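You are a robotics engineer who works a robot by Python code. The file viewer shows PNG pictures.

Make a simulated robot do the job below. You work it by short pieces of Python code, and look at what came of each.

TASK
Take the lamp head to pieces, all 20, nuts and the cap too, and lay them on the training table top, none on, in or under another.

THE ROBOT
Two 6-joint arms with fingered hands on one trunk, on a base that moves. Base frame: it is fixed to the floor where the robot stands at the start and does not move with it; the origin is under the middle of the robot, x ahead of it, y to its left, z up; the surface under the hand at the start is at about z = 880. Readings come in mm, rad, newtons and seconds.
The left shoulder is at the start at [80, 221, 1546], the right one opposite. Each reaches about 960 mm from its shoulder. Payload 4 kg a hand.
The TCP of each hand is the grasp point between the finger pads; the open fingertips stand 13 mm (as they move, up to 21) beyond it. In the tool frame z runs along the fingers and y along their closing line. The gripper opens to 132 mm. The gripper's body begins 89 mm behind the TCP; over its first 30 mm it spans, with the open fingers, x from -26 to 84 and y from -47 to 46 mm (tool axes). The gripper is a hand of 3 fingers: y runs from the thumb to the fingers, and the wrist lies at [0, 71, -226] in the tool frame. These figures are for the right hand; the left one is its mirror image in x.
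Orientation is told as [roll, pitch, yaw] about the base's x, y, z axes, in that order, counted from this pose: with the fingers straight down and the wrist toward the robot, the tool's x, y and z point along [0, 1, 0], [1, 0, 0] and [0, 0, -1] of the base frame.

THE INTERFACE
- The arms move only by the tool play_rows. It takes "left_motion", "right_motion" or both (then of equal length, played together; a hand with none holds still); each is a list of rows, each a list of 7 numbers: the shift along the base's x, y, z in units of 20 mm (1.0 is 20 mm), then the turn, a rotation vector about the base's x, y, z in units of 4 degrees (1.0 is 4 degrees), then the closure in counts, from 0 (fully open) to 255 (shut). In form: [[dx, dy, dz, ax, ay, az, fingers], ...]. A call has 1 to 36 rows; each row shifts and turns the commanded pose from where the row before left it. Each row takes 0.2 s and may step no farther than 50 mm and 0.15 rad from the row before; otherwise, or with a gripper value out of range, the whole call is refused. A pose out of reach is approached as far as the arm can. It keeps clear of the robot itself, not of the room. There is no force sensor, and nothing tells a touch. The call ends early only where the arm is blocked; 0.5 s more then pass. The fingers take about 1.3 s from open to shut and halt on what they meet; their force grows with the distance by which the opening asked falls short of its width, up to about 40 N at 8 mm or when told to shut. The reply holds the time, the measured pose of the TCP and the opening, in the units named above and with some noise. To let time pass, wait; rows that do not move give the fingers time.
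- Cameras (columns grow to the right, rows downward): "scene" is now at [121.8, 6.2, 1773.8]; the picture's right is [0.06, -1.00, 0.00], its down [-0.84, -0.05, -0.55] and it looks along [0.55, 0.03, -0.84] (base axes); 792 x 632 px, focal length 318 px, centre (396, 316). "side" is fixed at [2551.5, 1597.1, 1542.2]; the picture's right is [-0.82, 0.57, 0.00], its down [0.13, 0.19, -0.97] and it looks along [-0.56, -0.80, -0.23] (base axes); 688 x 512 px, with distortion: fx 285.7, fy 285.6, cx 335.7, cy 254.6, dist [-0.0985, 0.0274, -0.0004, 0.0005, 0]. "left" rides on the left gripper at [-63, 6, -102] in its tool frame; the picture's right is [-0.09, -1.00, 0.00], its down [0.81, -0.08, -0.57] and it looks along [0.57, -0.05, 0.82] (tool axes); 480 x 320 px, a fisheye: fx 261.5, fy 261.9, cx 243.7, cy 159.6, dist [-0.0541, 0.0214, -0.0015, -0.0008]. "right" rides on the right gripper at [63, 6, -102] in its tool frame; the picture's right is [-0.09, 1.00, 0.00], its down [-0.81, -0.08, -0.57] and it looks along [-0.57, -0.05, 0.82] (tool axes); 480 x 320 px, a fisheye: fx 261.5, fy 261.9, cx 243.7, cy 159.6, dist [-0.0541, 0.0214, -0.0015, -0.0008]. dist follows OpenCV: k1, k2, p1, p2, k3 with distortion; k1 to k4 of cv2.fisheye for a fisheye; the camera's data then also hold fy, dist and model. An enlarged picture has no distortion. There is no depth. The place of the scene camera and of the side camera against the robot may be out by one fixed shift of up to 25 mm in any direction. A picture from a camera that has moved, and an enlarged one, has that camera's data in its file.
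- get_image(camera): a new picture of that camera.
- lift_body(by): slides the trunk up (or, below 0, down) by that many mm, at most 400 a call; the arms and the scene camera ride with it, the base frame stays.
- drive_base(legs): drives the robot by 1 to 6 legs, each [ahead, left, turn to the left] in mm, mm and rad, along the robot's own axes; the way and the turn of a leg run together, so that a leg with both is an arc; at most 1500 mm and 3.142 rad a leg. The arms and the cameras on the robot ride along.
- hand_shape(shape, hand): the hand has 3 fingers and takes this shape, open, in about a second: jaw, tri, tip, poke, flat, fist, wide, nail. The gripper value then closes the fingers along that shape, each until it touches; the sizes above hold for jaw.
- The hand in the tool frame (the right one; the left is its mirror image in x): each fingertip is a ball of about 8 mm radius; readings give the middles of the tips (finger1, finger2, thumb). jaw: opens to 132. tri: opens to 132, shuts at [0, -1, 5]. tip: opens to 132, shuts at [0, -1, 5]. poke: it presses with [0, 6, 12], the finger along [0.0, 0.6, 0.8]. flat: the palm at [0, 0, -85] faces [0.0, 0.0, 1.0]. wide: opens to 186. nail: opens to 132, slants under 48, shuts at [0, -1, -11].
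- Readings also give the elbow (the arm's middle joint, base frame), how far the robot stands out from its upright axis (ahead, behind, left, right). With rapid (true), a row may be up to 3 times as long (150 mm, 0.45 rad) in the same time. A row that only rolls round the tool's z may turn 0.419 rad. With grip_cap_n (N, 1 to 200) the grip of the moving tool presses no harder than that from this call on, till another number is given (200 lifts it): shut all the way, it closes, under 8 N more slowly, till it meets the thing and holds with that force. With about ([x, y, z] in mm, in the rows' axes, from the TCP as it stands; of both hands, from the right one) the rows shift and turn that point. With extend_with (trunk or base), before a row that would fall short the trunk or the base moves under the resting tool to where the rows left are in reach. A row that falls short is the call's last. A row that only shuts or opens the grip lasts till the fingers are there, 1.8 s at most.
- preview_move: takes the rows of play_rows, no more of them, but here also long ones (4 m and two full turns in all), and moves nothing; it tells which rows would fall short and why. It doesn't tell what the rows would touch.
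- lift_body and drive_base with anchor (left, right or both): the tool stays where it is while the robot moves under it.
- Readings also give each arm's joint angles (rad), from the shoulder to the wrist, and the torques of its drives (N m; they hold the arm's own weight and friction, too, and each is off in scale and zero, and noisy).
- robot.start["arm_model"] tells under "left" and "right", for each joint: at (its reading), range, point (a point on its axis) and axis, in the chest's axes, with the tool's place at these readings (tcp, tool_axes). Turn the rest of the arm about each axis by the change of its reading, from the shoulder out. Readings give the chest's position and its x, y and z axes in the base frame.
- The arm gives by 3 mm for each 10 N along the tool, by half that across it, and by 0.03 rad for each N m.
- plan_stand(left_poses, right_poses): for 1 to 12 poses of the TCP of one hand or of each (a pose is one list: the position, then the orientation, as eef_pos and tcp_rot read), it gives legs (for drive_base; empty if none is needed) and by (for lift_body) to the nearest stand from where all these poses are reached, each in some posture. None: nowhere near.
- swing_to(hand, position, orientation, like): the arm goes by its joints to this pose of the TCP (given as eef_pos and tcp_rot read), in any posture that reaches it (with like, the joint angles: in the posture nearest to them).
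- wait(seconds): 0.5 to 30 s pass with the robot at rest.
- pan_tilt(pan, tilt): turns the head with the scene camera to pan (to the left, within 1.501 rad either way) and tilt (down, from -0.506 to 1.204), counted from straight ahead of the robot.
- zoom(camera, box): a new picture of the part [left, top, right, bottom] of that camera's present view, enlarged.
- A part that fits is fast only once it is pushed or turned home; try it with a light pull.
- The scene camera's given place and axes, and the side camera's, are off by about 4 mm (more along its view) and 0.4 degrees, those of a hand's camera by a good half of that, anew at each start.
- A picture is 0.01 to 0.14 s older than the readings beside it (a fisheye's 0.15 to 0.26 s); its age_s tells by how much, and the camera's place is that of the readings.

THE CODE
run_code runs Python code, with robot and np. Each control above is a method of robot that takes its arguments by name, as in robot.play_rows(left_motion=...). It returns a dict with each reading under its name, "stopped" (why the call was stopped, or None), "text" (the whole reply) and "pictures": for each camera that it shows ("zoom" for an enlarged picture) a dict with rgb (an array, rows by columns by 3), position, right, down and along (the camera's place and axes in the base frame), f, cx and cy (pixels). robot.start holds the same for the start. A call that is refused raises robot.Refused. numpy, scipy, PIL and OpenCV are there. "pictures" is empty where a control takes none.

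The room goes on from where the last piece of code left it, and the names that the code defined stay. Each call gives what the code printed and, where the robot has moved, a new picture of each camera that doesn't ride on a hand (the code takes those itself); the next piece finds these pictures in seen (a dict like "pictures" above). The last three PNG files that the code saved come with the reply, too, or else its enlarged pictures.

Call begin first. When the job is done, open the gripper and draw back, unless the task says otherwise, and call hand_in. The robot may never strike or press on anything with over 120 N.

Request:
begin()

```text
The code runs in /workdir/runs/start0.
time_s: 0.0
left_eef_pos: [728.9, 221.8, 1025.8]
left_tcp_rot: [-0.001, -0.498, 0.001]
left_width: 131.9
left_shape: jaw
left_fingertips: [[-11.8, 73.7, 5.6], [11.7, 74.4, 5.3], [-0.6, -74.7, 4.1]]
left_joint angles: [0.0, 0.637, 0.0, 1.028, 0.0, -1.861, 0.0]
left_joint torques: [-0.63, 21.84, 0.07, 6.08, 0.02, -0.04, 0.0]
left_elbow: [332.8, 222.2, 1268.1]
right_eef_pos: [680.0, -70.3, 1096.7]
right_tcp_rot: [-0.001, 0.003, 0.001]
right_width: 132.0
right_shape: jaw
right_fingertips: [[11.7, 73.8, 4.4], [-12.1, 74.5, 4.6], [-0.2, -75.5, 3.6]]
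right_joint angles: [-0.222, 1.253, 0.0, 0.01, 0.152, -1.946, 0.227]
right_joint torques: [-0.48, 23.64, 0.07, 6.42, 0.18, -0.73, -0.11]
right_elbow: [440.4, -141.0, 1464.8]
trunk travel left (down, up): [-798.0, 42.0]
robot x, y, heading: [-1.3, 0.1, -0.003]
stands out: [812.0, 290.0, 293.0, 306.0]
chest position: [5.8, 0.6, 1545.9]
chest axes: [[1.0, 0.0, -0.004], [0.0, 1.0, -0.0005], [0.004, 0.0005, 1.0]]
head pan, tilt: [0.063, 0.988]
at 0 s; pictures: scene, side
```

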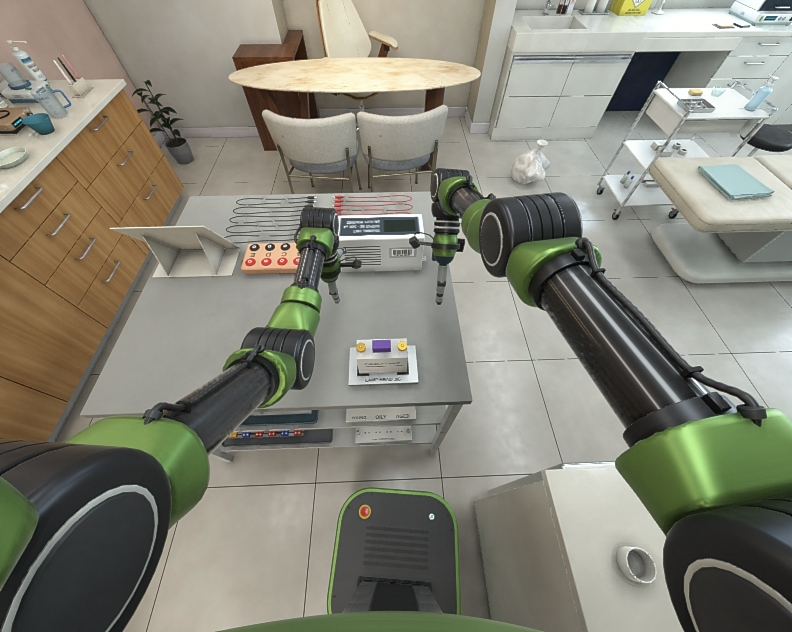

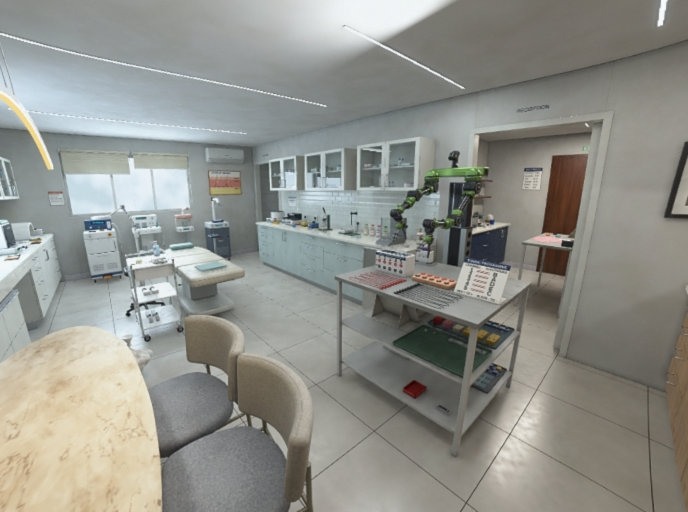

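```python
r=robot.zoom(camera="scene", box=[330,315,436,400])
print(r['text'])
r=robot.zoom(camera="scene", box=[80,180,480,480])
print(robot.start['arm_model'])
print(robot.start.keys())
```

```text
7.44 times; it has an f, cx and cy of its own
{'left': {'at': [0.0, 0.63757, 0.0, 1.02782, -0.00017, -1.86052, 0.0], 'range': [[-1.8675, 1.8675], [-1.15192, 2.16421], [0.0, 0.0], [0.03491, 2.56563], [-2.86234, 2.86234], [-2.00713, 2.00713], [-3.00197, 3.00197]], 'point': [[73.4, 220.1, 104.2], [73.8, 220.1, 0.5], [141.1, 220.2, -89.6], [328.6, 220.2, -277.2], [441.3, 220.2, -304.2], [672.7, 220.2, -281.3], [659.4, 220.3, -350.0]], 'axis': [[-0.004, -0.0005, 1.0], [0.0, -1.0, -0.0005], [0.0, 0.0, 0.0], [0.0, -1.0, -0.0005], [-0.9951, 0.0001, -0.0984], [0.0, -1.0, -0.0006], [0.19, -0.0006, 0.9818]], 'slides': [False, False, False, False, False, False, False], 'tcp': [720.4, 220.4, -512.9], 'tool_axes': [[0.0, 1.0, 0.0006], [0.8742, -0.0003, 0.4855], [0.4855, 0.0005, -0.8742]]}, 'right': {'at': [-0.22218, 1.25297, 0.0, 0.01082, 0.15202, -1.94534, 0.22777], 'range': [[-1.8675, 1.8675], [-1.15192, 2.16421], [0.0, 0.0], [0.03491, 2.56563], [-2.86234, 2.86234], [-2.00713, 2.00713], [-3.00197, 3.00197]], 'point': [[73.4, -221.6, 103.9], [73.8, -221.5, 0.3], [178.2, -198.0, -34.4], [433.1, -140.4, -79.3], [524.0, -119.9, -148.2], [740.5, -71.0, -217.6], [695.8, -71.0, -271.4]], 'axis': [[0.004, 0.0005, -1.0], [0.2204, -0.9754, 0.0004], [0.0, 0.0, 0.0], [0.2204, -0.9754, 0.0004], [0.931, 0.2102, -0.2984], [0.1738, -0.9742, -0.1442], [-0.6394, -0.0002, -0.7689]], 'slides': [False, False, False, False, False, False, False], 'tcp': [670.8, -71.0, -443.5], 'tool_axes': [[-0.0002, 1.0, -0.0002], [1.0, 0.0002, 0.0044], [0.0044, -0.0002, -1.0]]}}
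dict_keys(['stopped', 'text', 'time_s', 'left_eef_pos', 'left_tcp_rot', 'left_width', 'left_shape', 'left_fingertips', 'left_joint angles', 'left_joint torques', 'left_elbow', 'right_eef_pos', 'right_tcp_rot', 'right_width', 'right_shape', 'right_fingertips', 'right_joint angles', 'right_joint torques', 'right_elbow', 'trunk travel left (down, up)', 'robot x, y, heading', 'stands out', 'chest position', 'chest axes', 'head pan, tilt', 'pictures', 'arm_model'])
at 0 s; pictures: 002_zoom.png, 003_zoom.png
```

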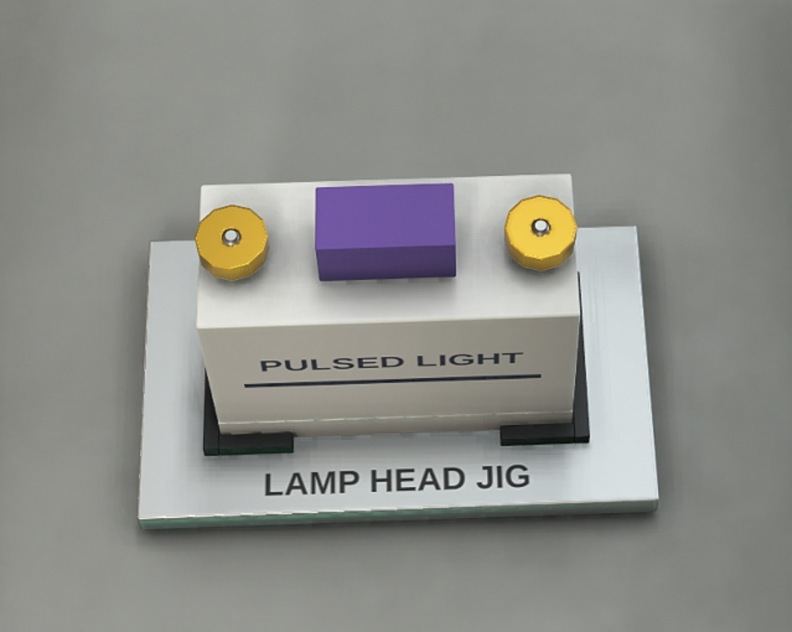

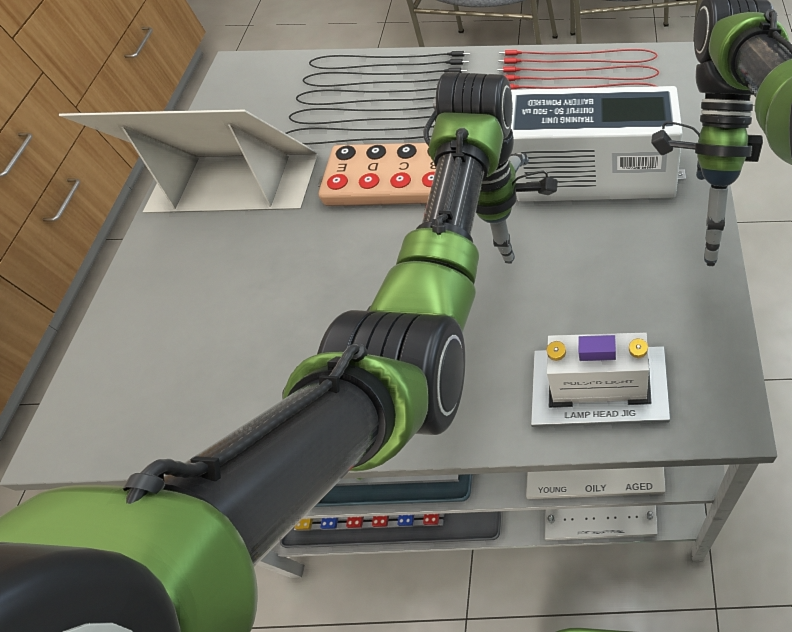

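```python
import cv2, json, time
from PIL import Image
from scipy.spatial.transform import Rotation as Rot
R0=np.array([[0,1,0],[1,0,0],[0,0,-1.]]).T
def rpy2R(rpy): return Rot.from_euler('xyz',rpy).as_matrix()@R0
def R2rpy(R): return Rot.from_matrix(R@R0.T).as_euler('xyz')
def camR(p): return np.array([p['right'],p['down'],p['along']],float).T
def ray(p,u,v):
    fx=p['f']; fy=p.get('fy',fx)
    K=np.array([[fx,0,p['cx']],[0,fy,p['cy']],[0,0,1.]])
    if p.get('dist') is not None:
        pt=np.array([[[u,v]]],float)
        if 'fish' in str(p.get('model')):
            x,y=cv2.fisheye.undistortPoints(pt,K,np.array(p['dist'],float))[0,0]
        else: x,y=cv2.undistortPoints(pt,K,np.array(p['dist'],float))[0,0]
    else: x,y=(u-p['cx'])/fx,(v-p['cy'])/fy
    d=camR(p)@np.array([x,y,1.]); return np.array(p['position'],float),d/np.linalg.norm(d)
def onz(p,u,v,z):
    o,d=ray(p,u,v); return o+d*(z-o[2])/d[2]
def proj(p,P):
    P=np.atleast_2d(np.array(P,float))
    q=(P-np.array(p['position']))@np.linalg.inv(camR(p)).T
    fx=p['f']; fy=p.get('fy',fx)
    K=np.array([[fx,0,p['cx']],[0,fy,p['cy']],[0,0,1.]])
    if p.get('dist') is not None:
        if 'fish' in str(p.get('model')):
            return cv2.fisheye.projectPoints(q.reshape(-1,1,3),np.zeros(3),np.zeros(3),K,np.array(p['dist'],float))[0].reshape(-1,2)
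        return cv2.projectPoints(q.reshape(-1,1,3),np.zeros(3),np.zeros(3),K,np.array(p['dist'],float))[0].reshape(-1,2)
    return np.c_[fx*q[:,0]/q[:,2]+p['cx'],fy*q[:,1]/q[:,2]+p['cy']]
def tri(obs):
    A=np.zeros((3,3));b=np.zeros(3);rs=[]
    for p,u,v in obs:
        o,d=ray(p,u,v);M=np.eye(3)-np.outer(d,d);A+=M;b+=M@o;rs.append((o,M))
    X=np.linalg.solve(A,b); return X,[round(float(np.linalg.norm(M@(X-o))),2) for o,M in rs]
_n=[0]
def save(img,name=None,s=1):
    if isinstance(img,dict): img=img['rgb']
    im=Image.fromarray(np.asarray(img).astype(np.uint8))
    if s!=1: im=im.resize((int(im.width*s),int(im.height*s)),Image.LANCZOS)
    _n[0]+=1
    im.save(name or f'v{_n[0]}.png')
def pic(c): 
    r=robot.get_image(camera=c); return r['pictures'][c]
def zoom(c,box):
    r=robot.zoom(camera=c,box=[int(round(x)) for x in box]); return r['pictures']['zoom']
np.set_printoptions(precision=2,suppress=True,linewidth=150)
s0=robot.start['pictures']['scene']
print({k:v for k,v in s0.items() if k!='rgb'})
for uv in [(349,385),(419,383),(471,403),(82,415),(190,196),(440,193)]: print(uv,onz(s0,*uv,880))
for c in ['left','right']:
    p=pic(c); print({k:v for k,v in p.items() if k!='rgb'}); save(p,s=2)
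```

```text
{'position': array([ 121.8,    6.2, 1773.8]), 'right': array([ 0.06, -1.  ,  0.  ]), 'down': array([-0.84, -0.05, -0.55]), 'along': array([ 0.55,  0.03, -0.84]), 'f': 317.6, 'cx': 396.0, 'cy': 316.0, 'age_s': 0.035}
(349, 385) [453.82 165.73 880.  ]
(419, 383) [473.09 -39.78 880.  ]
(471, 403) [ 422.59 -189.19  880.  ]
(82, 415) [319.49 897.13 880.  ]
(190, 196) [1284.94 1001.22  880.  ]
(440, 193) [1377.48 -112.69  880.  ]
{'position': array([ 685.1,  158.8, 1120.5]), 'right': array([-0.87, -0.09, -0.48]), 'down': array([-0.34,  0.81,  0.47]), 'along': array([ 0.35,  0.57, -0.74]), 'f': 261.5, 'cx': 243.7, 'cy': 159.6, 'fy': 261.9, 'dist': array([-0.05,  0.02, -0.  , -0.  ]), 'model': 'fisheye', 'age_s': 0.218}
{'position': array([ 685.7,   -6.9, 1198.7]), 'right': array([ 1.  , -0.09, -0.  ]), 'down': array([-0.07, -0.81,  0.58]), 'along': array([-0.06, -0.57, -0.82]), 'f': 261.5, 'cx': 243.7, 'cy': 159.6, 'fy': 261.9, 'dist': array([-0.05,  0.02, -0.  , -0.  ]), 'model': 'fisheye', 'age_s': 0.171}
at 0 s; pictures: v1.png, v2.png
```

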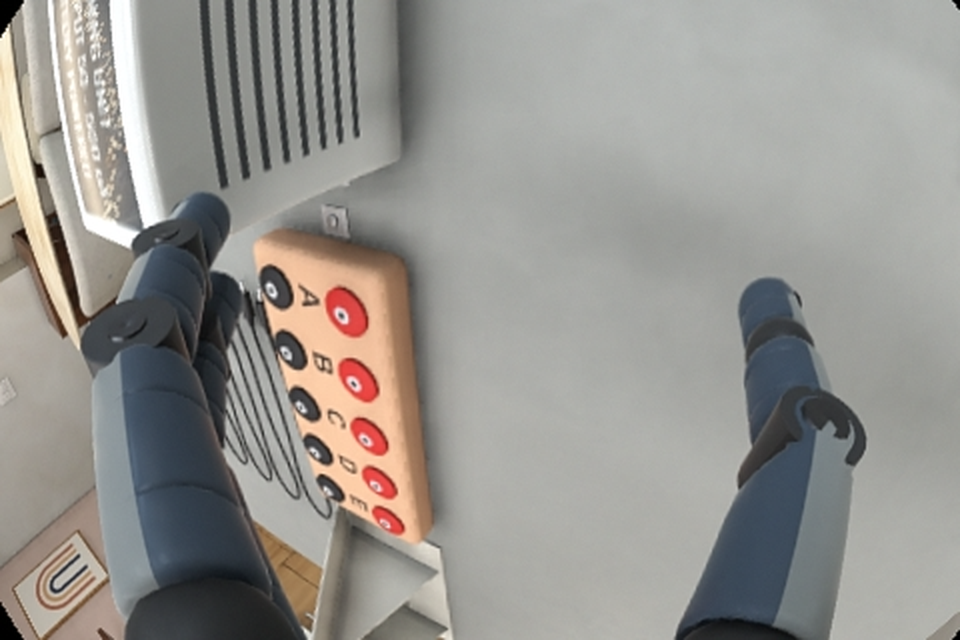

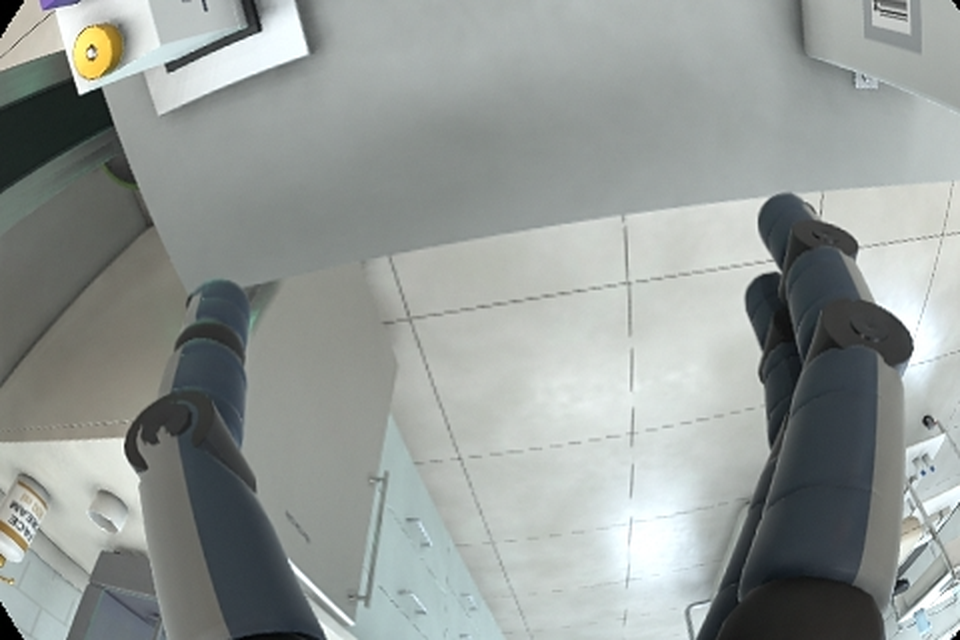

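```python
zs=zoom('scene',[330,315,436,400]); pr=pic('right')
print(tri([(zs,541,226),(pr,45,26.5)]))
AM=robot.start['arm_model']
def fk_chest(h,q):
    m=AM[h]; P=np.array(m['tcp'],float); R=np.array(m['tool_axes'],float).T
    for i in reversed(range(7)):
        a=np.array(m['axis'][i],float)
        if np.linalg.norm(a)<.5: continue
        Ri=Rot.from_rotvec(a/np.linalg.norm(a)*(q[i]-m['at'][i])).as_matrix(); c=np.array(m['point'][i])
        P=c+Ri@(P-c); R=Ri@R
    return P,R
S=dict(robot.start)
def fk(h,q,st=None,dz=0):
    st=st or S
    P,R=fk_chest(h,q); C=np.array(st['chest axes']).T
    return np.array(st['chest position'])+C@P+[0,0,dz],C@R
for h in ['left','right']:
    P,R=fk(h,S[h+'_joint angles']); print(P,S[h+'_eef_pos'],R2rpy(R))
from scipy.optimize import least_squares
IDX=[0,1,3,4,5,6]
def ik(h,P,R,q0,dz=0,off=(0,0,0)):
    rg=np.array(AM[h]['range'])[IDX]
    def f(x):
        q=np.zeros(7);q[IDX]=x;p,r=fk(h,q,dz=dz)
        return np.r_[(p+off-P)/200,Rot.from_matrix(r@R.T).as_rotvec()]
    x0=np.clip(np.array(q0)[IDX],rg[:,0]+1e-4,rg[:,1]-1e-4)
    s=least_squares(f,x0,bounds=(rg[:,0],rg[:,1]),xtol=1e-6,ftol=1e-6);q=np.zeros(7);q[IDX]=s.x
    return q,np.linalg.norm(s.fun)
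for h in ['left','right']:
  for dz in [0,-150]:
    print(h,dz)
    for sg in [1,-1]:
        q=np.array(S[h+'_joint angles'])
        for yaw in range(0,241,30):
            q,e=ik(h,np.array([510,70,980.]),rpy2R([0,0,np.radians(sg*yaw)]),q,dz=dz)
            print(sg*yaw,q,round(e,3))
```

```text
(array([ 521.64,   14.94, 1018.71]), [0.95, 0.95])
[ 723.79  220.7  1029.69] [728.9, 221.8, 1025.8] [-0.  -0.5  0. ]
[ 674.43  -70.76 1099.61] [680.0, -70.3, 1096.7] [-0.  0.  0.]
left 0
0 [-0.31  0.27  0.    1.35  0.25 -2.01  0.43] 0.357
30 [-0.25  0.28  0.    1.39  0.54 -2.01  0.97] 0.167
60 [-0.19  0.25  0.    1.47  0.7  -1.9   1.41] 0.0
90 [-0.18  0.15  0.    1.6   0.68 -1.59  1.83] 0.0
120 [-0.22  0.07  0.    1.71  0.51 -1.29  2.3 ] 0.0
150 [-0.3   0.02  0.    1.76  0.16 -1.1   2.9 ] 0.0
180 [-0.19 -0.03  0.    1.77  0.22 -1.    3.  ] 0.384
210 [-0.02 -0.17  0.    1.77  0.48 -0.71  3.  ] 0.807
240 [-0.49  0.18  0.    1.56  2.44  1.68  1.43] 0.0
0 [-0.31  0.27  0.    1.35  0.25 -2.01  0.43] 0.357
-30 [-0.35  0.26  0.    1.35 -0.14 -2.01 -0.24] 0.384
-60 [-0.41  0.28  0.    1.37 -0.47 -2.01 -0.83] 0.234
-90 [-0.48  0.28  0.    1.43 -0.67 -1.98 -1.29] 0.0
-120 [-0.49  0.18  0.    1.56 -0.7  -1.68 -1.71] 0.0
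-150 [-0.47  0.09  0.    1.68 -0.58 -1.37 -2.15] 0.0
-180 [-0.4   0.03  0.    1.75 -0.28 -1.14 -2.71] 0.0
-210 [-0.44 -0.01  0.    1.77 -0.17 -1.04 -3.  ] 0.255
-240 [-0.6  -0.12  0.    1.78 -0.38 -0.82 -3.  ] 0.691
left -150
0 [-0.32  0.06  0.    1.95  0.32 -2.01  0.56] 0.728
30 [-0.25  0.17  0.    1.89  0.69 -2.01  1.25] 0.511
60 [-0.19  0.26  0.    1.86  0.81 -2.01  1.72] 0.206
90 [-0.18  0.26  0.    1.91  0.74 -1.91  2.1 ] 0.0
120 [-0.22  0.19  0.    2.02  0.49 -1.67  2.5 ] 0.0
150 [-0.3   0.14  0.    2.07  0.14 -1.53  2.97] 0.0
180 [-0.26  0.11  0.    2.09  0.06 -1.48  3.  ] 0.439
210 [-0.24  0.14  0.    2.1  -0.07 -1.54  3.  ] 0.914
240 [-0.45  0.39  0.    1.99 -0.81 -2.01  3.  ] 1.318
0 [-0.32  0.06  0.    1.95  0.32 -2.01  0.56] 0.728
-30 [-0.35  0.04  0.    1.97 -0.18 -2.01 -0.31] 0.759
-60 [-0.41  0.14  0.    1.91 -0.61 -2.01 -1.08] 0.587
-90 [-0.47  0.24  0.    1.86 -0.8  -2.01 -1.6 ] 0.296
-120 [-0.49  0.29  0.    1.87 -0.78 -1.99 -2.  ] 0.0
-150 [-0.47  0.21  0.    1.99 -0.58 -1.73 -2.38] 0.0
-180 [-0.4   0.15  0.    2.06 -0.25 -1.56 -2.83] 0.0
-210 [-0.4   0.12  0.    2.09 -0.07 -1.49 -3.  ] 0.303
-240 [-0.45  0.1   0.    2.11 -0.02 -1.48 -3.  ] 0.778
right 0
0 [-0.52  1.03  0.    0.03  0.33 -1.8   0.48] 0.151
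30 [-0.59  1.04  0.    0.03  0.04 -1.86  0.06] 0.121
60 [-0.65  1.03  0.    0.03 -0.26 -1.83 -0.37] 0.138
90 [-0.7   1.02  0.    0.03 -0.52 -1.7  -0.77] 0.201
120 [-0.74  1.01  0.    0.03 -0.7  -1.51 -1.15] 0.298
150 [-0.75  1.    0.    0.03 -0.77 -1.26 -1.56] 0.414
180 [-0.71  1.    0.    0.03 -0.64 -0.98 -2.1 ] 0.52
210 [-0.61  1.01  0.    0.03 -0.1  -0.77 -2.99] 0.575
240 [-0.73  0.98  0.    0.03 -0.33 -0.72 -3.  ] 0.712
0 [-0.52  1.03  0.    0.03  0.33 -1.8   0.48] 0.151
-30 [-0.47  1.02  0.    0.03  0.57 -1.66  0.87] 0.224
-60 [-0.44  1.01  0.    0.03  0.73 -1.45  1.26] 0.329
-90 [-0.45  1.    0.    0.03  0.76 -1.19  1.68] 0.445
-120 [-0.5   1.    0.    0.03  0.54 -0.9   2.3 ] 0.542
-150 [-0.55  1.01  0.    0.03  0.15 -0.76  3.  ] 0.588
-180 [-0.43  0.97  0.    0.03  0.4  -0.69  3.  ] 0.78
-210 [-0.33  0.87  0.    0.03  0.75 -0.49  3.  ] 1.062
-240 [-0.74  1.01  0.    0.03  2.44  1.51  1.99] 0.298
right -150
0 [-0.54  1.22  0.    0.03  0.37 -2.01  0.63] 0.395
30 [-0.59  1.2   0.    0.03  0.05 -2.01  0.08] 0.431
60 [-0.63  1.21  0.    0.03 -0.29 -2.01 -0.5 ] 0.405
90 [-0.7   1.22  0.    0.03 -0.55 -2.01 -0.93] 0.404
120 [-0.73  1.22  0.    0.03 -0.7  -1.82 -1.35] 0.505
150 [-0.74  1.22  0.    0.03 -0.7  -1.57 -1.79] 0.623
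180 [-0.7   1.23  0.    0.03 -0.51 -1.32 -2.32] 0.728
210 [-0.62  1.24  0.    0.03 -0.1  -1.18 -3.  ] 0.78
240 [-0.72  1.22  0.    0.03 -0.24 -1.15 -3.  ] 0.928
0 [-0.54  1.22  0.    0.03  0.37 -2.01  0.63] 0.395
-30 [-0.48  1.22  0.    0.03  0.6  -1.97  1.05] 0.428
-60 [-0.45  1.22  0.    0.03  0.71 -1.75  1.47] 0.537
-90 [-0.46  1.22  0.    0.03  0.67 -1.5   1.92] 0.655
-120 [-0.51  1.23  0.    0.03  0.42 -1.27  2.49] 0.749
-150 [-0.54  1.24  0.    0.03  0.14 -1.17  3.  ] 0.797
-180 [-0.44  1.22  0.    0.03  0.29 -1.13  3.  ] 1.001
-210 [-0.32  1.16  0.    0.03  0.5  -1.04  3.  ] 1.326
-240 [-0.2   1.01  0.    0.03  0.9  -0.82  3.  ] 1.669
at 0 s; pictures: 006_zoom.png
```

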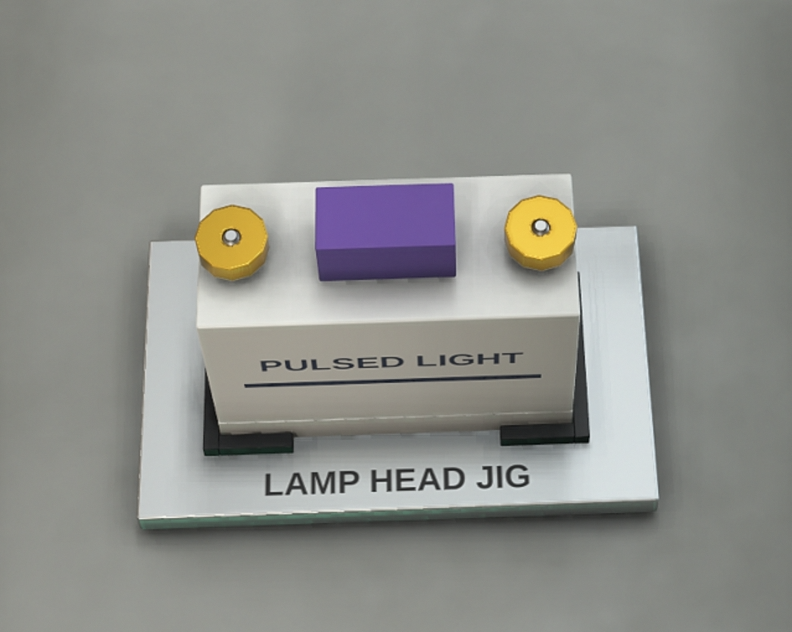

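```python
def ik_any(h,P,R,dz=0,off=(0,0,0),yaw=0):
    best=None
    sg=1 if h=='left' else -1
    for q0 in ([0,.4,0,1.3,0.5*np.sign(np.sin(yaw)),-1.6,np.clip(yaw,-2.8,2.8)],[0,.4,0,1.3,-0.5*np.sign(np.sin(yaw)),-1.6,np.clip(-yaw,-2.8,2.8)],[0,.4,0,1.3,0,-1.2,2.8],[0,.4,0,1.3,0,-1.2,-2.8]):
        q,e=ik(h,P,R,q0,dz,np.array(off))
        if best is None or e<best[1]: best=(q,e)
        if e<1e-3: break
    return best
for h in ['left','right']:
  for back in [0,100,200]:
   for z in [900,1020]:
    s=''
    for yaw in range(-180,181,15):
        q,e=ik_any(h,np.array([520,70,z*1.]),rpy2R([0,0,np.radians(yaw)]),off=(-back,0,0),yaw=np.radians(yaw))
        s+=(f'{yaw}' if e<2e-3 else '.')+' '
    print(h,back,z,s)
```

```text
left 0 900 -180 -165 -150 -135 -120 -105 -90 -75 -60 . . . . 15 30 45 60 75 90 105 120 135 150 . 180 
left 0 1020 -180 -165 -150 -135 -120 -105 . . . . . . . . . . 60 75 90 105 120 135 150 . 180 
left 100 900 -180 -165 -150 -135 -120 -105 -90 . . . . . . . . . 60 75 90 105 120 135 150 . 180 
left 100 1020 -180 -165 -150 -135 -120 -105 -90 -75 . . . . . . . 45 60 75 90 105 120 135 150 . 180 
left 200 900 . . . . . . . . . . . . . . . . . . . . . . . . . 
left 200 1020 -180 -165 -150 -135 -120 . . . . . . . . . . . . . 90 105 120 135 150 . 180 
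right 0 900 -180 -165 . -135 -120 -105 -90 -75 -60 -45 -30 -15 . . . . . 75 90 105 120 135 150 165 180 
right 0 1020 -180 -165 . -135 -120 -105 -90 -75 -60 -45 . . . . . . . . . 105 120 135 150 165 180 
right 100 900 -180 -165 . -135 -120 -105 -90 . . . . . . . . . . . . . . . 150 165 180 
right 100 1020 -180 -165 . -135 -120 -105 -90 -75 -60 -45 -30 . . . . . . . 90 105 120 135 150 165 180 
right 200 900 . . . . . . . . . . . . . . . . . . . . . . . . . 
right 200 1020 -180 -165 -150 -135 -120 . . . . . . . . . . . . . . . . . . 165 180
at 0 s; pictures: none, as the robot has not moved
```

```python
GR={'left':0,'right':0}
CMD={}
def upd(r):
    for k,v in r.items():
        if k not in('pictures','text'): S[k]=v
    return r
def pose(h): return np.array(S[h+'_eef_pos'],float),rpy2R(S[h+'_tcp_rot'])
def sync(h): CMD[h]=pose(h)
def Y(yaw,pitch=0,roll=0): return rpy2R(np.radians([roll,pitch,yaw]))
def st(h):
    print(h,'pos',np.array(S[h+'_eef_pos']),'rpy',np.degrees(S[h+'_tcp_rot']),'w',S[h+'_width'],'q',np.array(S[h+'_joint angles']),'t',S['time_s'])
def mkrows(P0,Ra,P1,Rb,g,v=25,w=6,nmin=1):
    d=np.array(P1,float)-P0; rv=Rot.from_matrix(Rb@Ra.T).as_rotvec()
    n=max(nmin,int(np.ceil(np.linalg.norm(d)/v-1e-6)),int(np.ceil(np.degrees(np.linalg.norm(rv))/w-1e-6)))
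    return [list(map(float,np.r_[d/n/20,np.degrees(rv)/n/4,g]))]*n
def play(h,rows,**kw):
    for i in range(0,len(rows),36):
        ch=rows[i:i+36]
        r=upd(robot.play_rows(**{h+'_motion':ch},**kw))
        P,R=CMD[h]
        for x in ch:
            P=P+np.array(x[:3])*20; R=Rot.from_rotvec(np.radians(np.array(x[3:6])*4)).as_matrix()@R
        CMD[h]=(P,R); GR[h]=ch[-1][6]
        if r['stopped']:
            print('STOPPED',r['stopped']); print(r['text'][:600]); sync(h); raise RuntimeError('stopped')
    return r
def go(h,P=None,R=None,g=None,v=25,w=6,nmin=1,d=None,**kw):
    P0,Ra=CMD[h]
    if d is not None: P=P0+np.array(d,float)
    if P is None: P=P0
    if R is None: R=Ra
    return play(h,mkrows(P0,Ra,P,R,GR[h] if g is None else g,v,w,nmin),**kw)
def err(h):
    P,R=pose(h); return P-CMD[h][0],np.degrees(Rot.from_matrix(R@CMD[h][1].T).as_rotvec())
def swing(h,P,R,like=None):
    kw={} if like is None else {'like':[float(x) for x in like]}
    r=upd(robot.swing_to(hand=h,position=[float(x) for x in P],orientation=[float(x) for x in R2rpy(R)],**kw))
    CMD[h]=(np.array(P,float),R)
    if r['stopped']: print('STOPPED',r['stopped'],r['text'][:500]); sync(h)
    return r
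sync('left');sync('right')
r=go('left',d=[0,30,130]); print(r['text']); print(err('left'))
q,e=ik_any('left',np.array([520,200,1150.]),Y(-150),yaw=np.radians(-150));print(q,e)
q2,e=ik_any('right',np.array([520,-200,1150.]),Y(150),yaw=np.radians(150));print(q2,e)
```

```text
time_s: 1.8
left_eef_pos: [728.7, 236.5, 1085.9]
left_tcp_rot: [0.0, -0.498, 0.0]
left_width: 131.9
left_shape: jaw
left_fingertips: [[-11.8, 73.7, 5.6], [11.7, 74.4, 5.3], [-0.6, -74.7, 4.1]]
left_joint angles: [0.024, 0.651, 0.0, 1.176, -0.005, -2.025, -0.026]
left_joint torques: [-1.0, 21.2, 0.0, 6.17, 0.11, -0.06, -0.01]
left_elbow: [336.9, 227.6, 1270.3]
left hand out of reach, approached as far as the arm can: row 3 (row 3: joint 5 at its end (1 is at the shoulder); short by 6.0 mm and 0.0 rad)
right_eef_pos: [680.3, -70.4, 1097.0]
right_tcp_rot: [-0.001, 0.005, 0.001]
right_width: 132.0
right_shape: jaw
right_fingertips: [[11.7, 73.8, 4.4], [-12.1, 74.5, 4.6], [-0.2, -75.5, 3.6]]
right_joint angles: [-0.222, 1.246, 0.0, 0.026, 0.152, -1.957, 0.229]
right_joint torques: [-0.24, 22.65, -0.33, 6.47, 0.19, -0.83, -0.21]
right_elbow: [436.8, -141.1, 1460.3]
left joints allow a turn about the tool's z of: [2.967, -2.967]
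trunk travel left (down, up): [-798.0, 42.0]
robot x, y, heading: [-1.3, 0.1, -0.003]
stands out: [812.0, 290.0, 295.0, 306.0]
chest position: [5.8, 0.7, 1545.9]
chest axes: [[1.0, 0.0, -0.004], [0.0, 1.0, -0.0005], [0.004, 0.0005, 1.0]]
head pan, tilt: [0.063, 0.988]
(array([ -0.2, -15.3, -69.9]), array([ 0.05,  0.  , -0.03]))
[-0.15  0.16  0.    2.11 -0.41 -1.69 -2.65] 9.736883117409288e-11
[-0.15  0.16  0.    2.11 -0.41 -1.69 -2.65] 9.659405487447742e-11
at 2 s; pictures: scene, side
```

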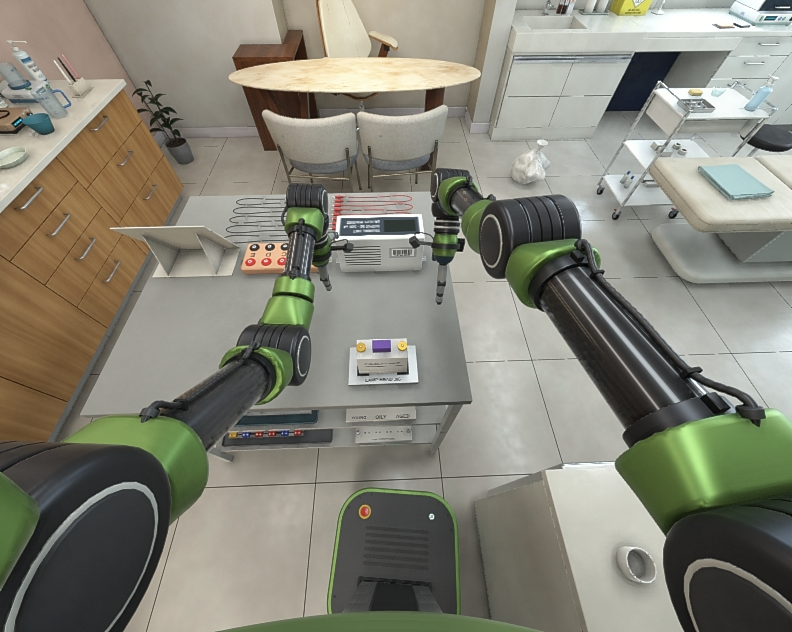

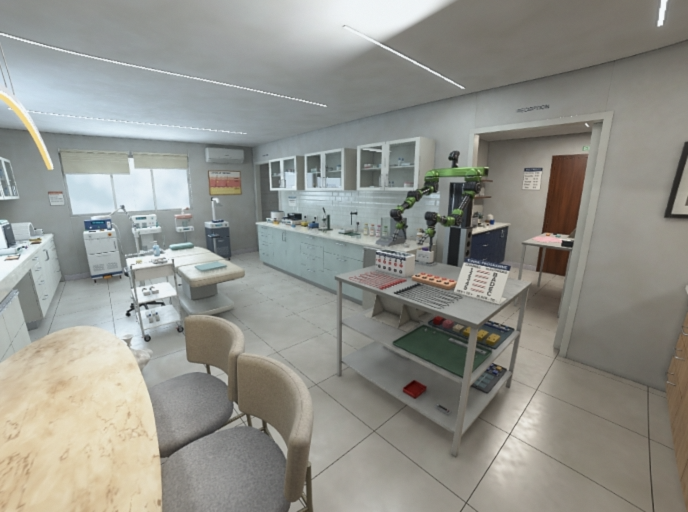

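```python
def play(h,rows,tol=None,**kw):
    for i in range(0,len(rows),36):
        ch=rows[i:i+36]
        r=upd(robot.play_rows(**{h+'_motion':ch},**kw))
        P,R=CMD[h]
        for x in ch:
            P=P+np.array(x[:3])*20; R=Rot.from_rotvec(np.radians(np.array(x[3:6])*4)).as_matrix()@R
        CMD[h]=(P,R); GR[h]=ch[-1][6]
        odd=[l for l in r['text'].split('\n') if ('reach' in l or 'block' in l or 'short' in l or 'stop' in l)]
        if r['stopped'] or odd:
            print('STOPPED',r['stopped'],odd); st(h); sync(h); raise RuntimeError('stopped')
    return r
sync('left')
def jpath(h,q1):
    q0=np.array(S[h+'_joint angles'])
    for t in np.linspace(0,1,9):
        P,R=fk(h,q0+(q1-q0)*t); print(P,R[:,2])
ql,e=ik_any('left',np.array([540,330,1150.]),Y(-150),yaw=np.radians(-150));print(ql,e);jpath('left',ql)
qr,e=ik_any('right',np.array([540,-300,1150.]),Y(150),yaw=np.radians(150));print(qr,e);jpath('right',qr)
```

```text
[ 0.18  0.22  0.    2.04 -0.22 -1.59 -2.88] 9.761722408047442e-13
[ 723.42  235.08 1088.74] [ 0.48 -0.   -0.88]
[ 724.2   222.51 1099.48] [ 0.54 -0.19 -0.82]
[ 712.86  213.19 1110.76] [ 0.52 -0.35 -0.78]
[ 691.27  209.93 1119.94] [ 0.45 -0.47 -0.76]
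[ 662.48  215.04 1125.84] [ 0.34 -0.52 -0.79]
[ 630.08  229.99 1129.06] [ 0.22 -0.5  -0.84]
[ 597.4   255.09 1131.83] [ 0.11 -0.4  -0.91]
[ 566.95  289.25 1137.56] [ 0.04 -0.23 -0.97]
[ 540.  330. 1150.] [-0.  0. -1.]
[ 0.11  0.21  0.    2.06 -0.26 -1.61 -2.83] 3.0294587413639008e-12
[ 674.65  -70.79 1100.01] [-0. -0. -1.]
[ 716.48  -66.52 1086.91] [ 0.14  0.22 -0.97]
[ 737.13  -70.64 1085.94] [ 0.2   0.4  -0.89]
[ 736.24  -84.69 1090.93] [ 0.2   0.53 -0.83]
[ 716.66 -109.4  1097.28] [ 0.14  0.58 -0.8 ]
[ 683.17 -144.77 1103.37] [ 0.06  0.56 -0.83]
[ 640.65 -189.94 1111.  ] [ 0.    0.45 -0.9 ]
[ 592.56 -242.88 1124.67] [-0.02  0.25 -0.97]
[ 540. -300. 1150.] [ 0.  0. -1.]
at 2 s; pictures: none, as the robot has not moved
```

```python
swing('left',[540,330,1150],Y(-150),ql); st('left'); print(err('left'))
swing('right',[540,-300,1150],Y(150),qr); st('right'); print(err('right'))
save(pic('left'),s=2); save(pic('right'),s=2)
```

```text
left pos [ 539.4  330.4 1150. ] rpy [  -0.06   -0.06 -150.17] w 131.9 q [ 0.18  0.21  0.    2.06 -0.22 -1.6  -2.88] t 5.8
(array([-0.6,  0.4,  0. ]), array([ 0.02,  0.08, -0.17]))
right pos [ 539.  -299.5 1150.4] rpy [  0.11   0.06 149.94] w 132.0 q [ 0.11  0.2   0.    2.07 -0.27 -1.61 -2.83] t 10.7
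(array([-1. ,  0.5,  0.4]), array([-0.13,  0.01, -0.06]))
at 11 s; pictures: scene, side, v3.png, v4.png
```

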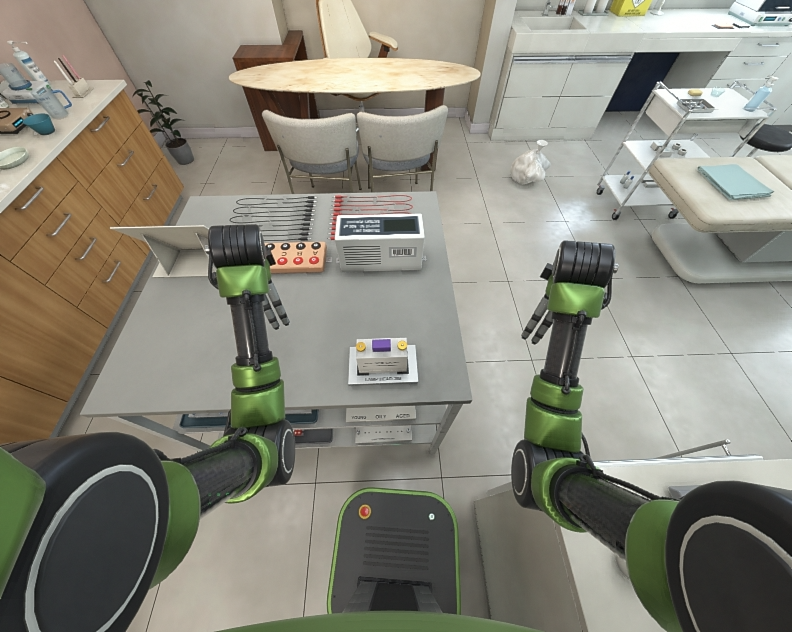

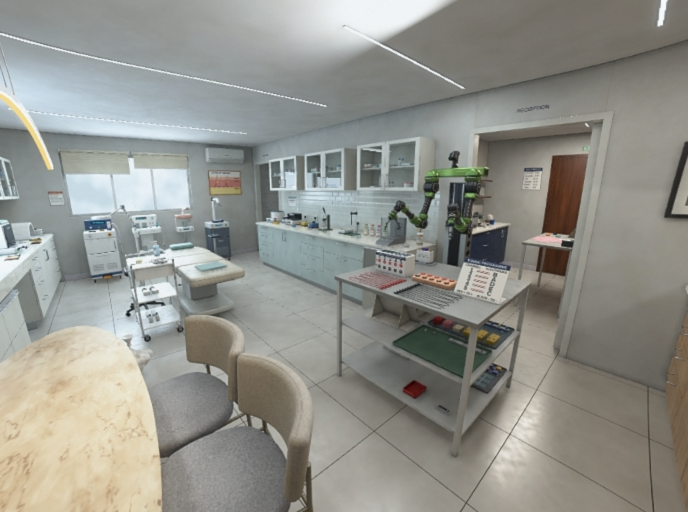

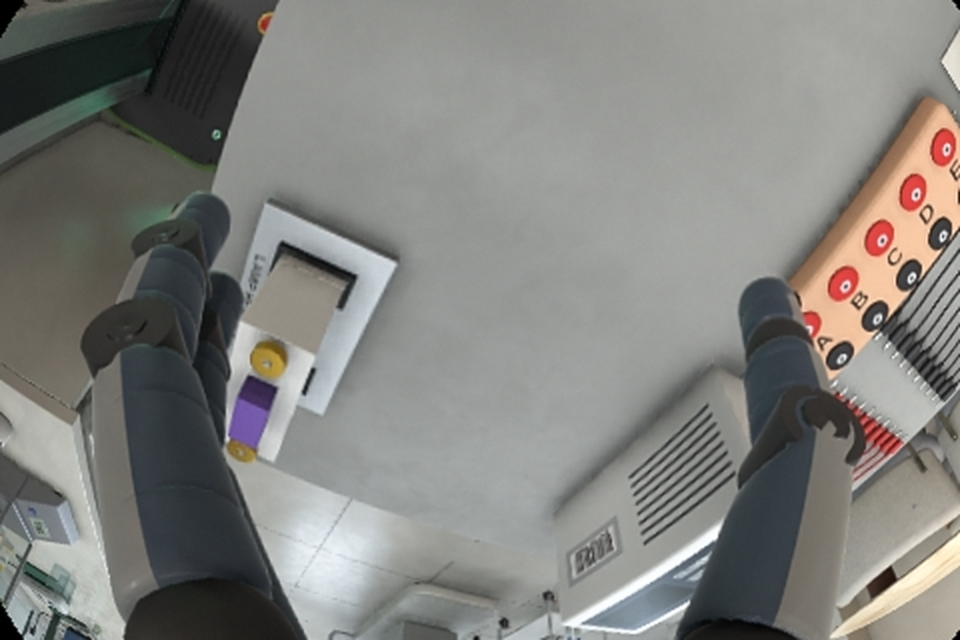

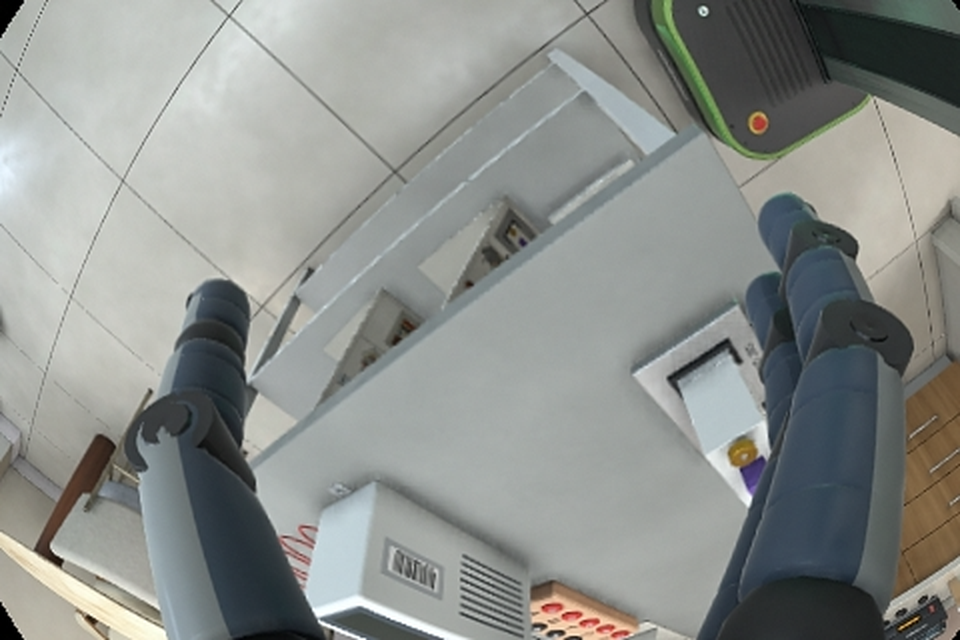

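```python
z1=zoom('right',[150,80,300,210]); z2=zoom('left',[80,90,230,240]); z3=zoom('side',[330,270,540,450])
```

```text
at 11 s; pictures: 015_zoom.png, 016_zoom.png, 017_zoom.png
```

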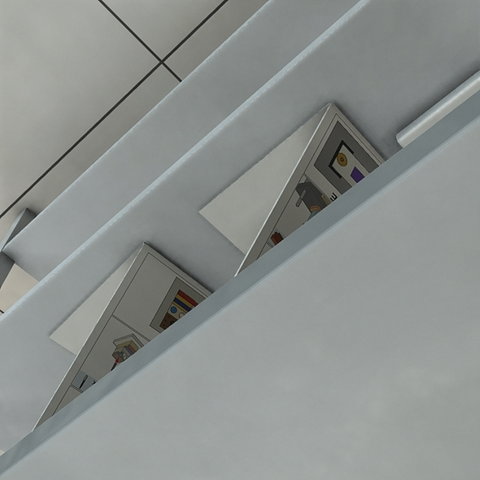

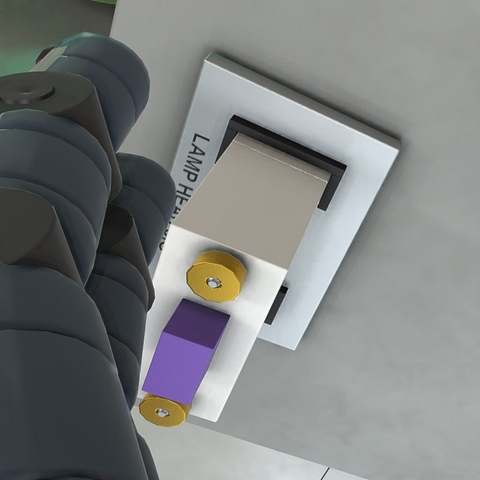

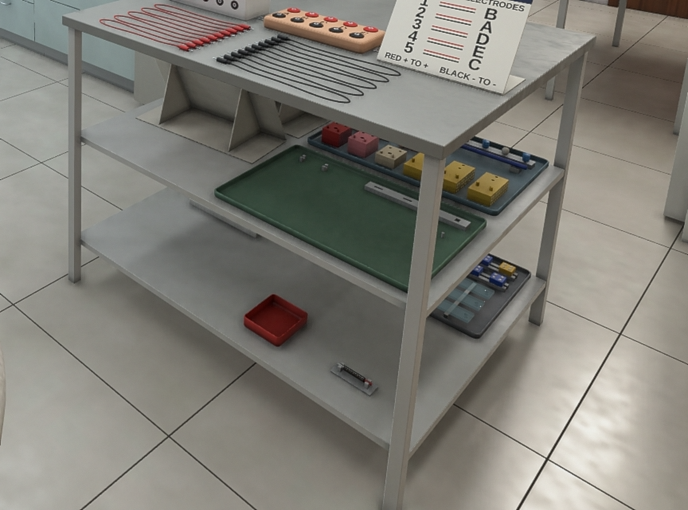

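```python
for z in [550,600,650]: print(z,onz(z1,330,103,z),onz(z1,145,242,z))
print('shelf corner',tri([(s0,448,422.5),(pic('right'),586/2,92/2)]))
for uv in [(541,471),(620,461),(640,600)]: print(onz(s0,*uv,900))
zz=zoom('scene',[300,380,700,630])
```

```text
550 [ 644.99 -111.79  550.  ] [892.58 -98.24 550.  ]
600 [ 634.94 -128.85  600.  ] [ 864.92 -116.26  600.  ]
650 [ 624.9 -145.9  650. ] [ 837.25 -134.28  650.  ]
shelf corner (array([ 462.33, -172.53,  521.89]), [2.08, 2.08])
[ 254.17 -347.67  900.  ]
[ 290.1  -551.55  900.  ]
[  21.44 -507.6   900.  ]
at 11 s; pictures: 019_zoom.png
```

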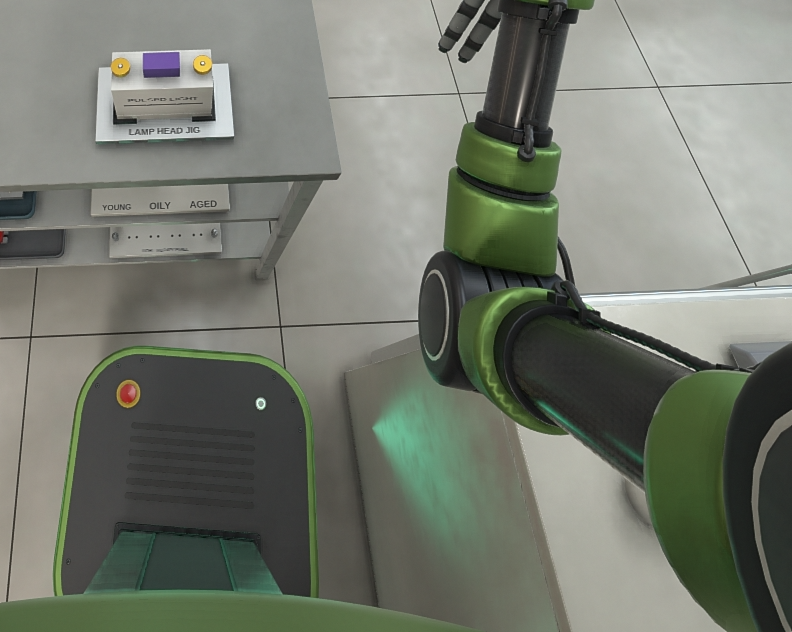

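```python
def look_pose(h,C,T,up_yaw=None):
    pass
def check(h,P,R,n=6):
    P0,Ra=CMD[h]; rv=Rot.from_matrix(R@Ra.T).as_rotvec(); q=np.array(S[h+'_joint angles']); ok=True
    for t in np.linspace(0,1,n+1)[1:]:
        q,e=ik(h,P0+(np.array(P)-P0)*t,Rot.from_rotvec(rv*t).as_matrix()@Ra,q)
        if e>2e-3: ok=False
    return ok,q
Rr=Y(145); ax=Rr[:,1]
Rt=Rot.from_rotvec(ax*np.radians(-12)).as_matrix()@Rr; print(Rt[:,2])
go('right',[530,-360,1100],v=30)
print(check('right',[530,-350,790],Rt))
```

```text
[ 0.12  0.17 -0.98]
(True, array([ 0.33,  0.13,  0.  ,  1.04, -0.05, -0.45, -2.75]))
at 12 s; pictures: scene, side
```

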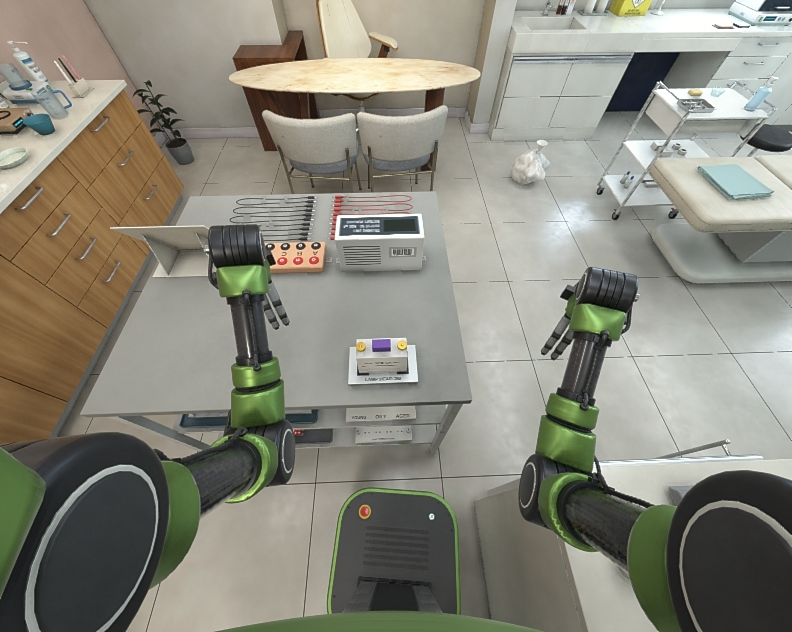

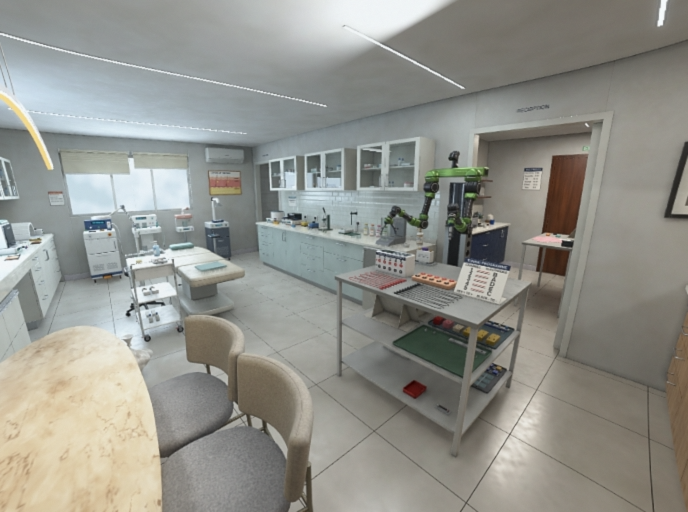

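```python
go('right',[535,-350,900],Rt,v=25); st('right'); print(S['right_elbow'])
go('right',[535,-350,780],Rt,v=20); st('right'); print(S['right_elbow'])
p=pic('right'); save(p,s=2)
uv=proj(p,[720,40,660])[0]; print(uv)
z1=zoom('right',[uv[0]-70,uv[1]-70,uv[0]+70,uv[1]+70]); save(np.rot90(z1['rgb'],2),s=2)
```

```text
right pos [ 533.1 -351.6  898.1] rpy [-11.97   0.11 145.19] w 132.0 q [ 0.34  0.02  0.    1.51 -0.02 -0.81 -2.78] t 14.0
[124.7, -235.6, 1168.5]
right pos [ 535.8 -351.2  780.4] rpy [-12.03   0.06 145.19] w 132.0 q [ 0.34  0.15  0.    0.98 -0.04 -0.41 -2.76] t 15.7
[170.3, -252.3, 1178.1]
[295.19 249.85]
at 16 s; pictures: scene, side, v5.png, v6.png
```

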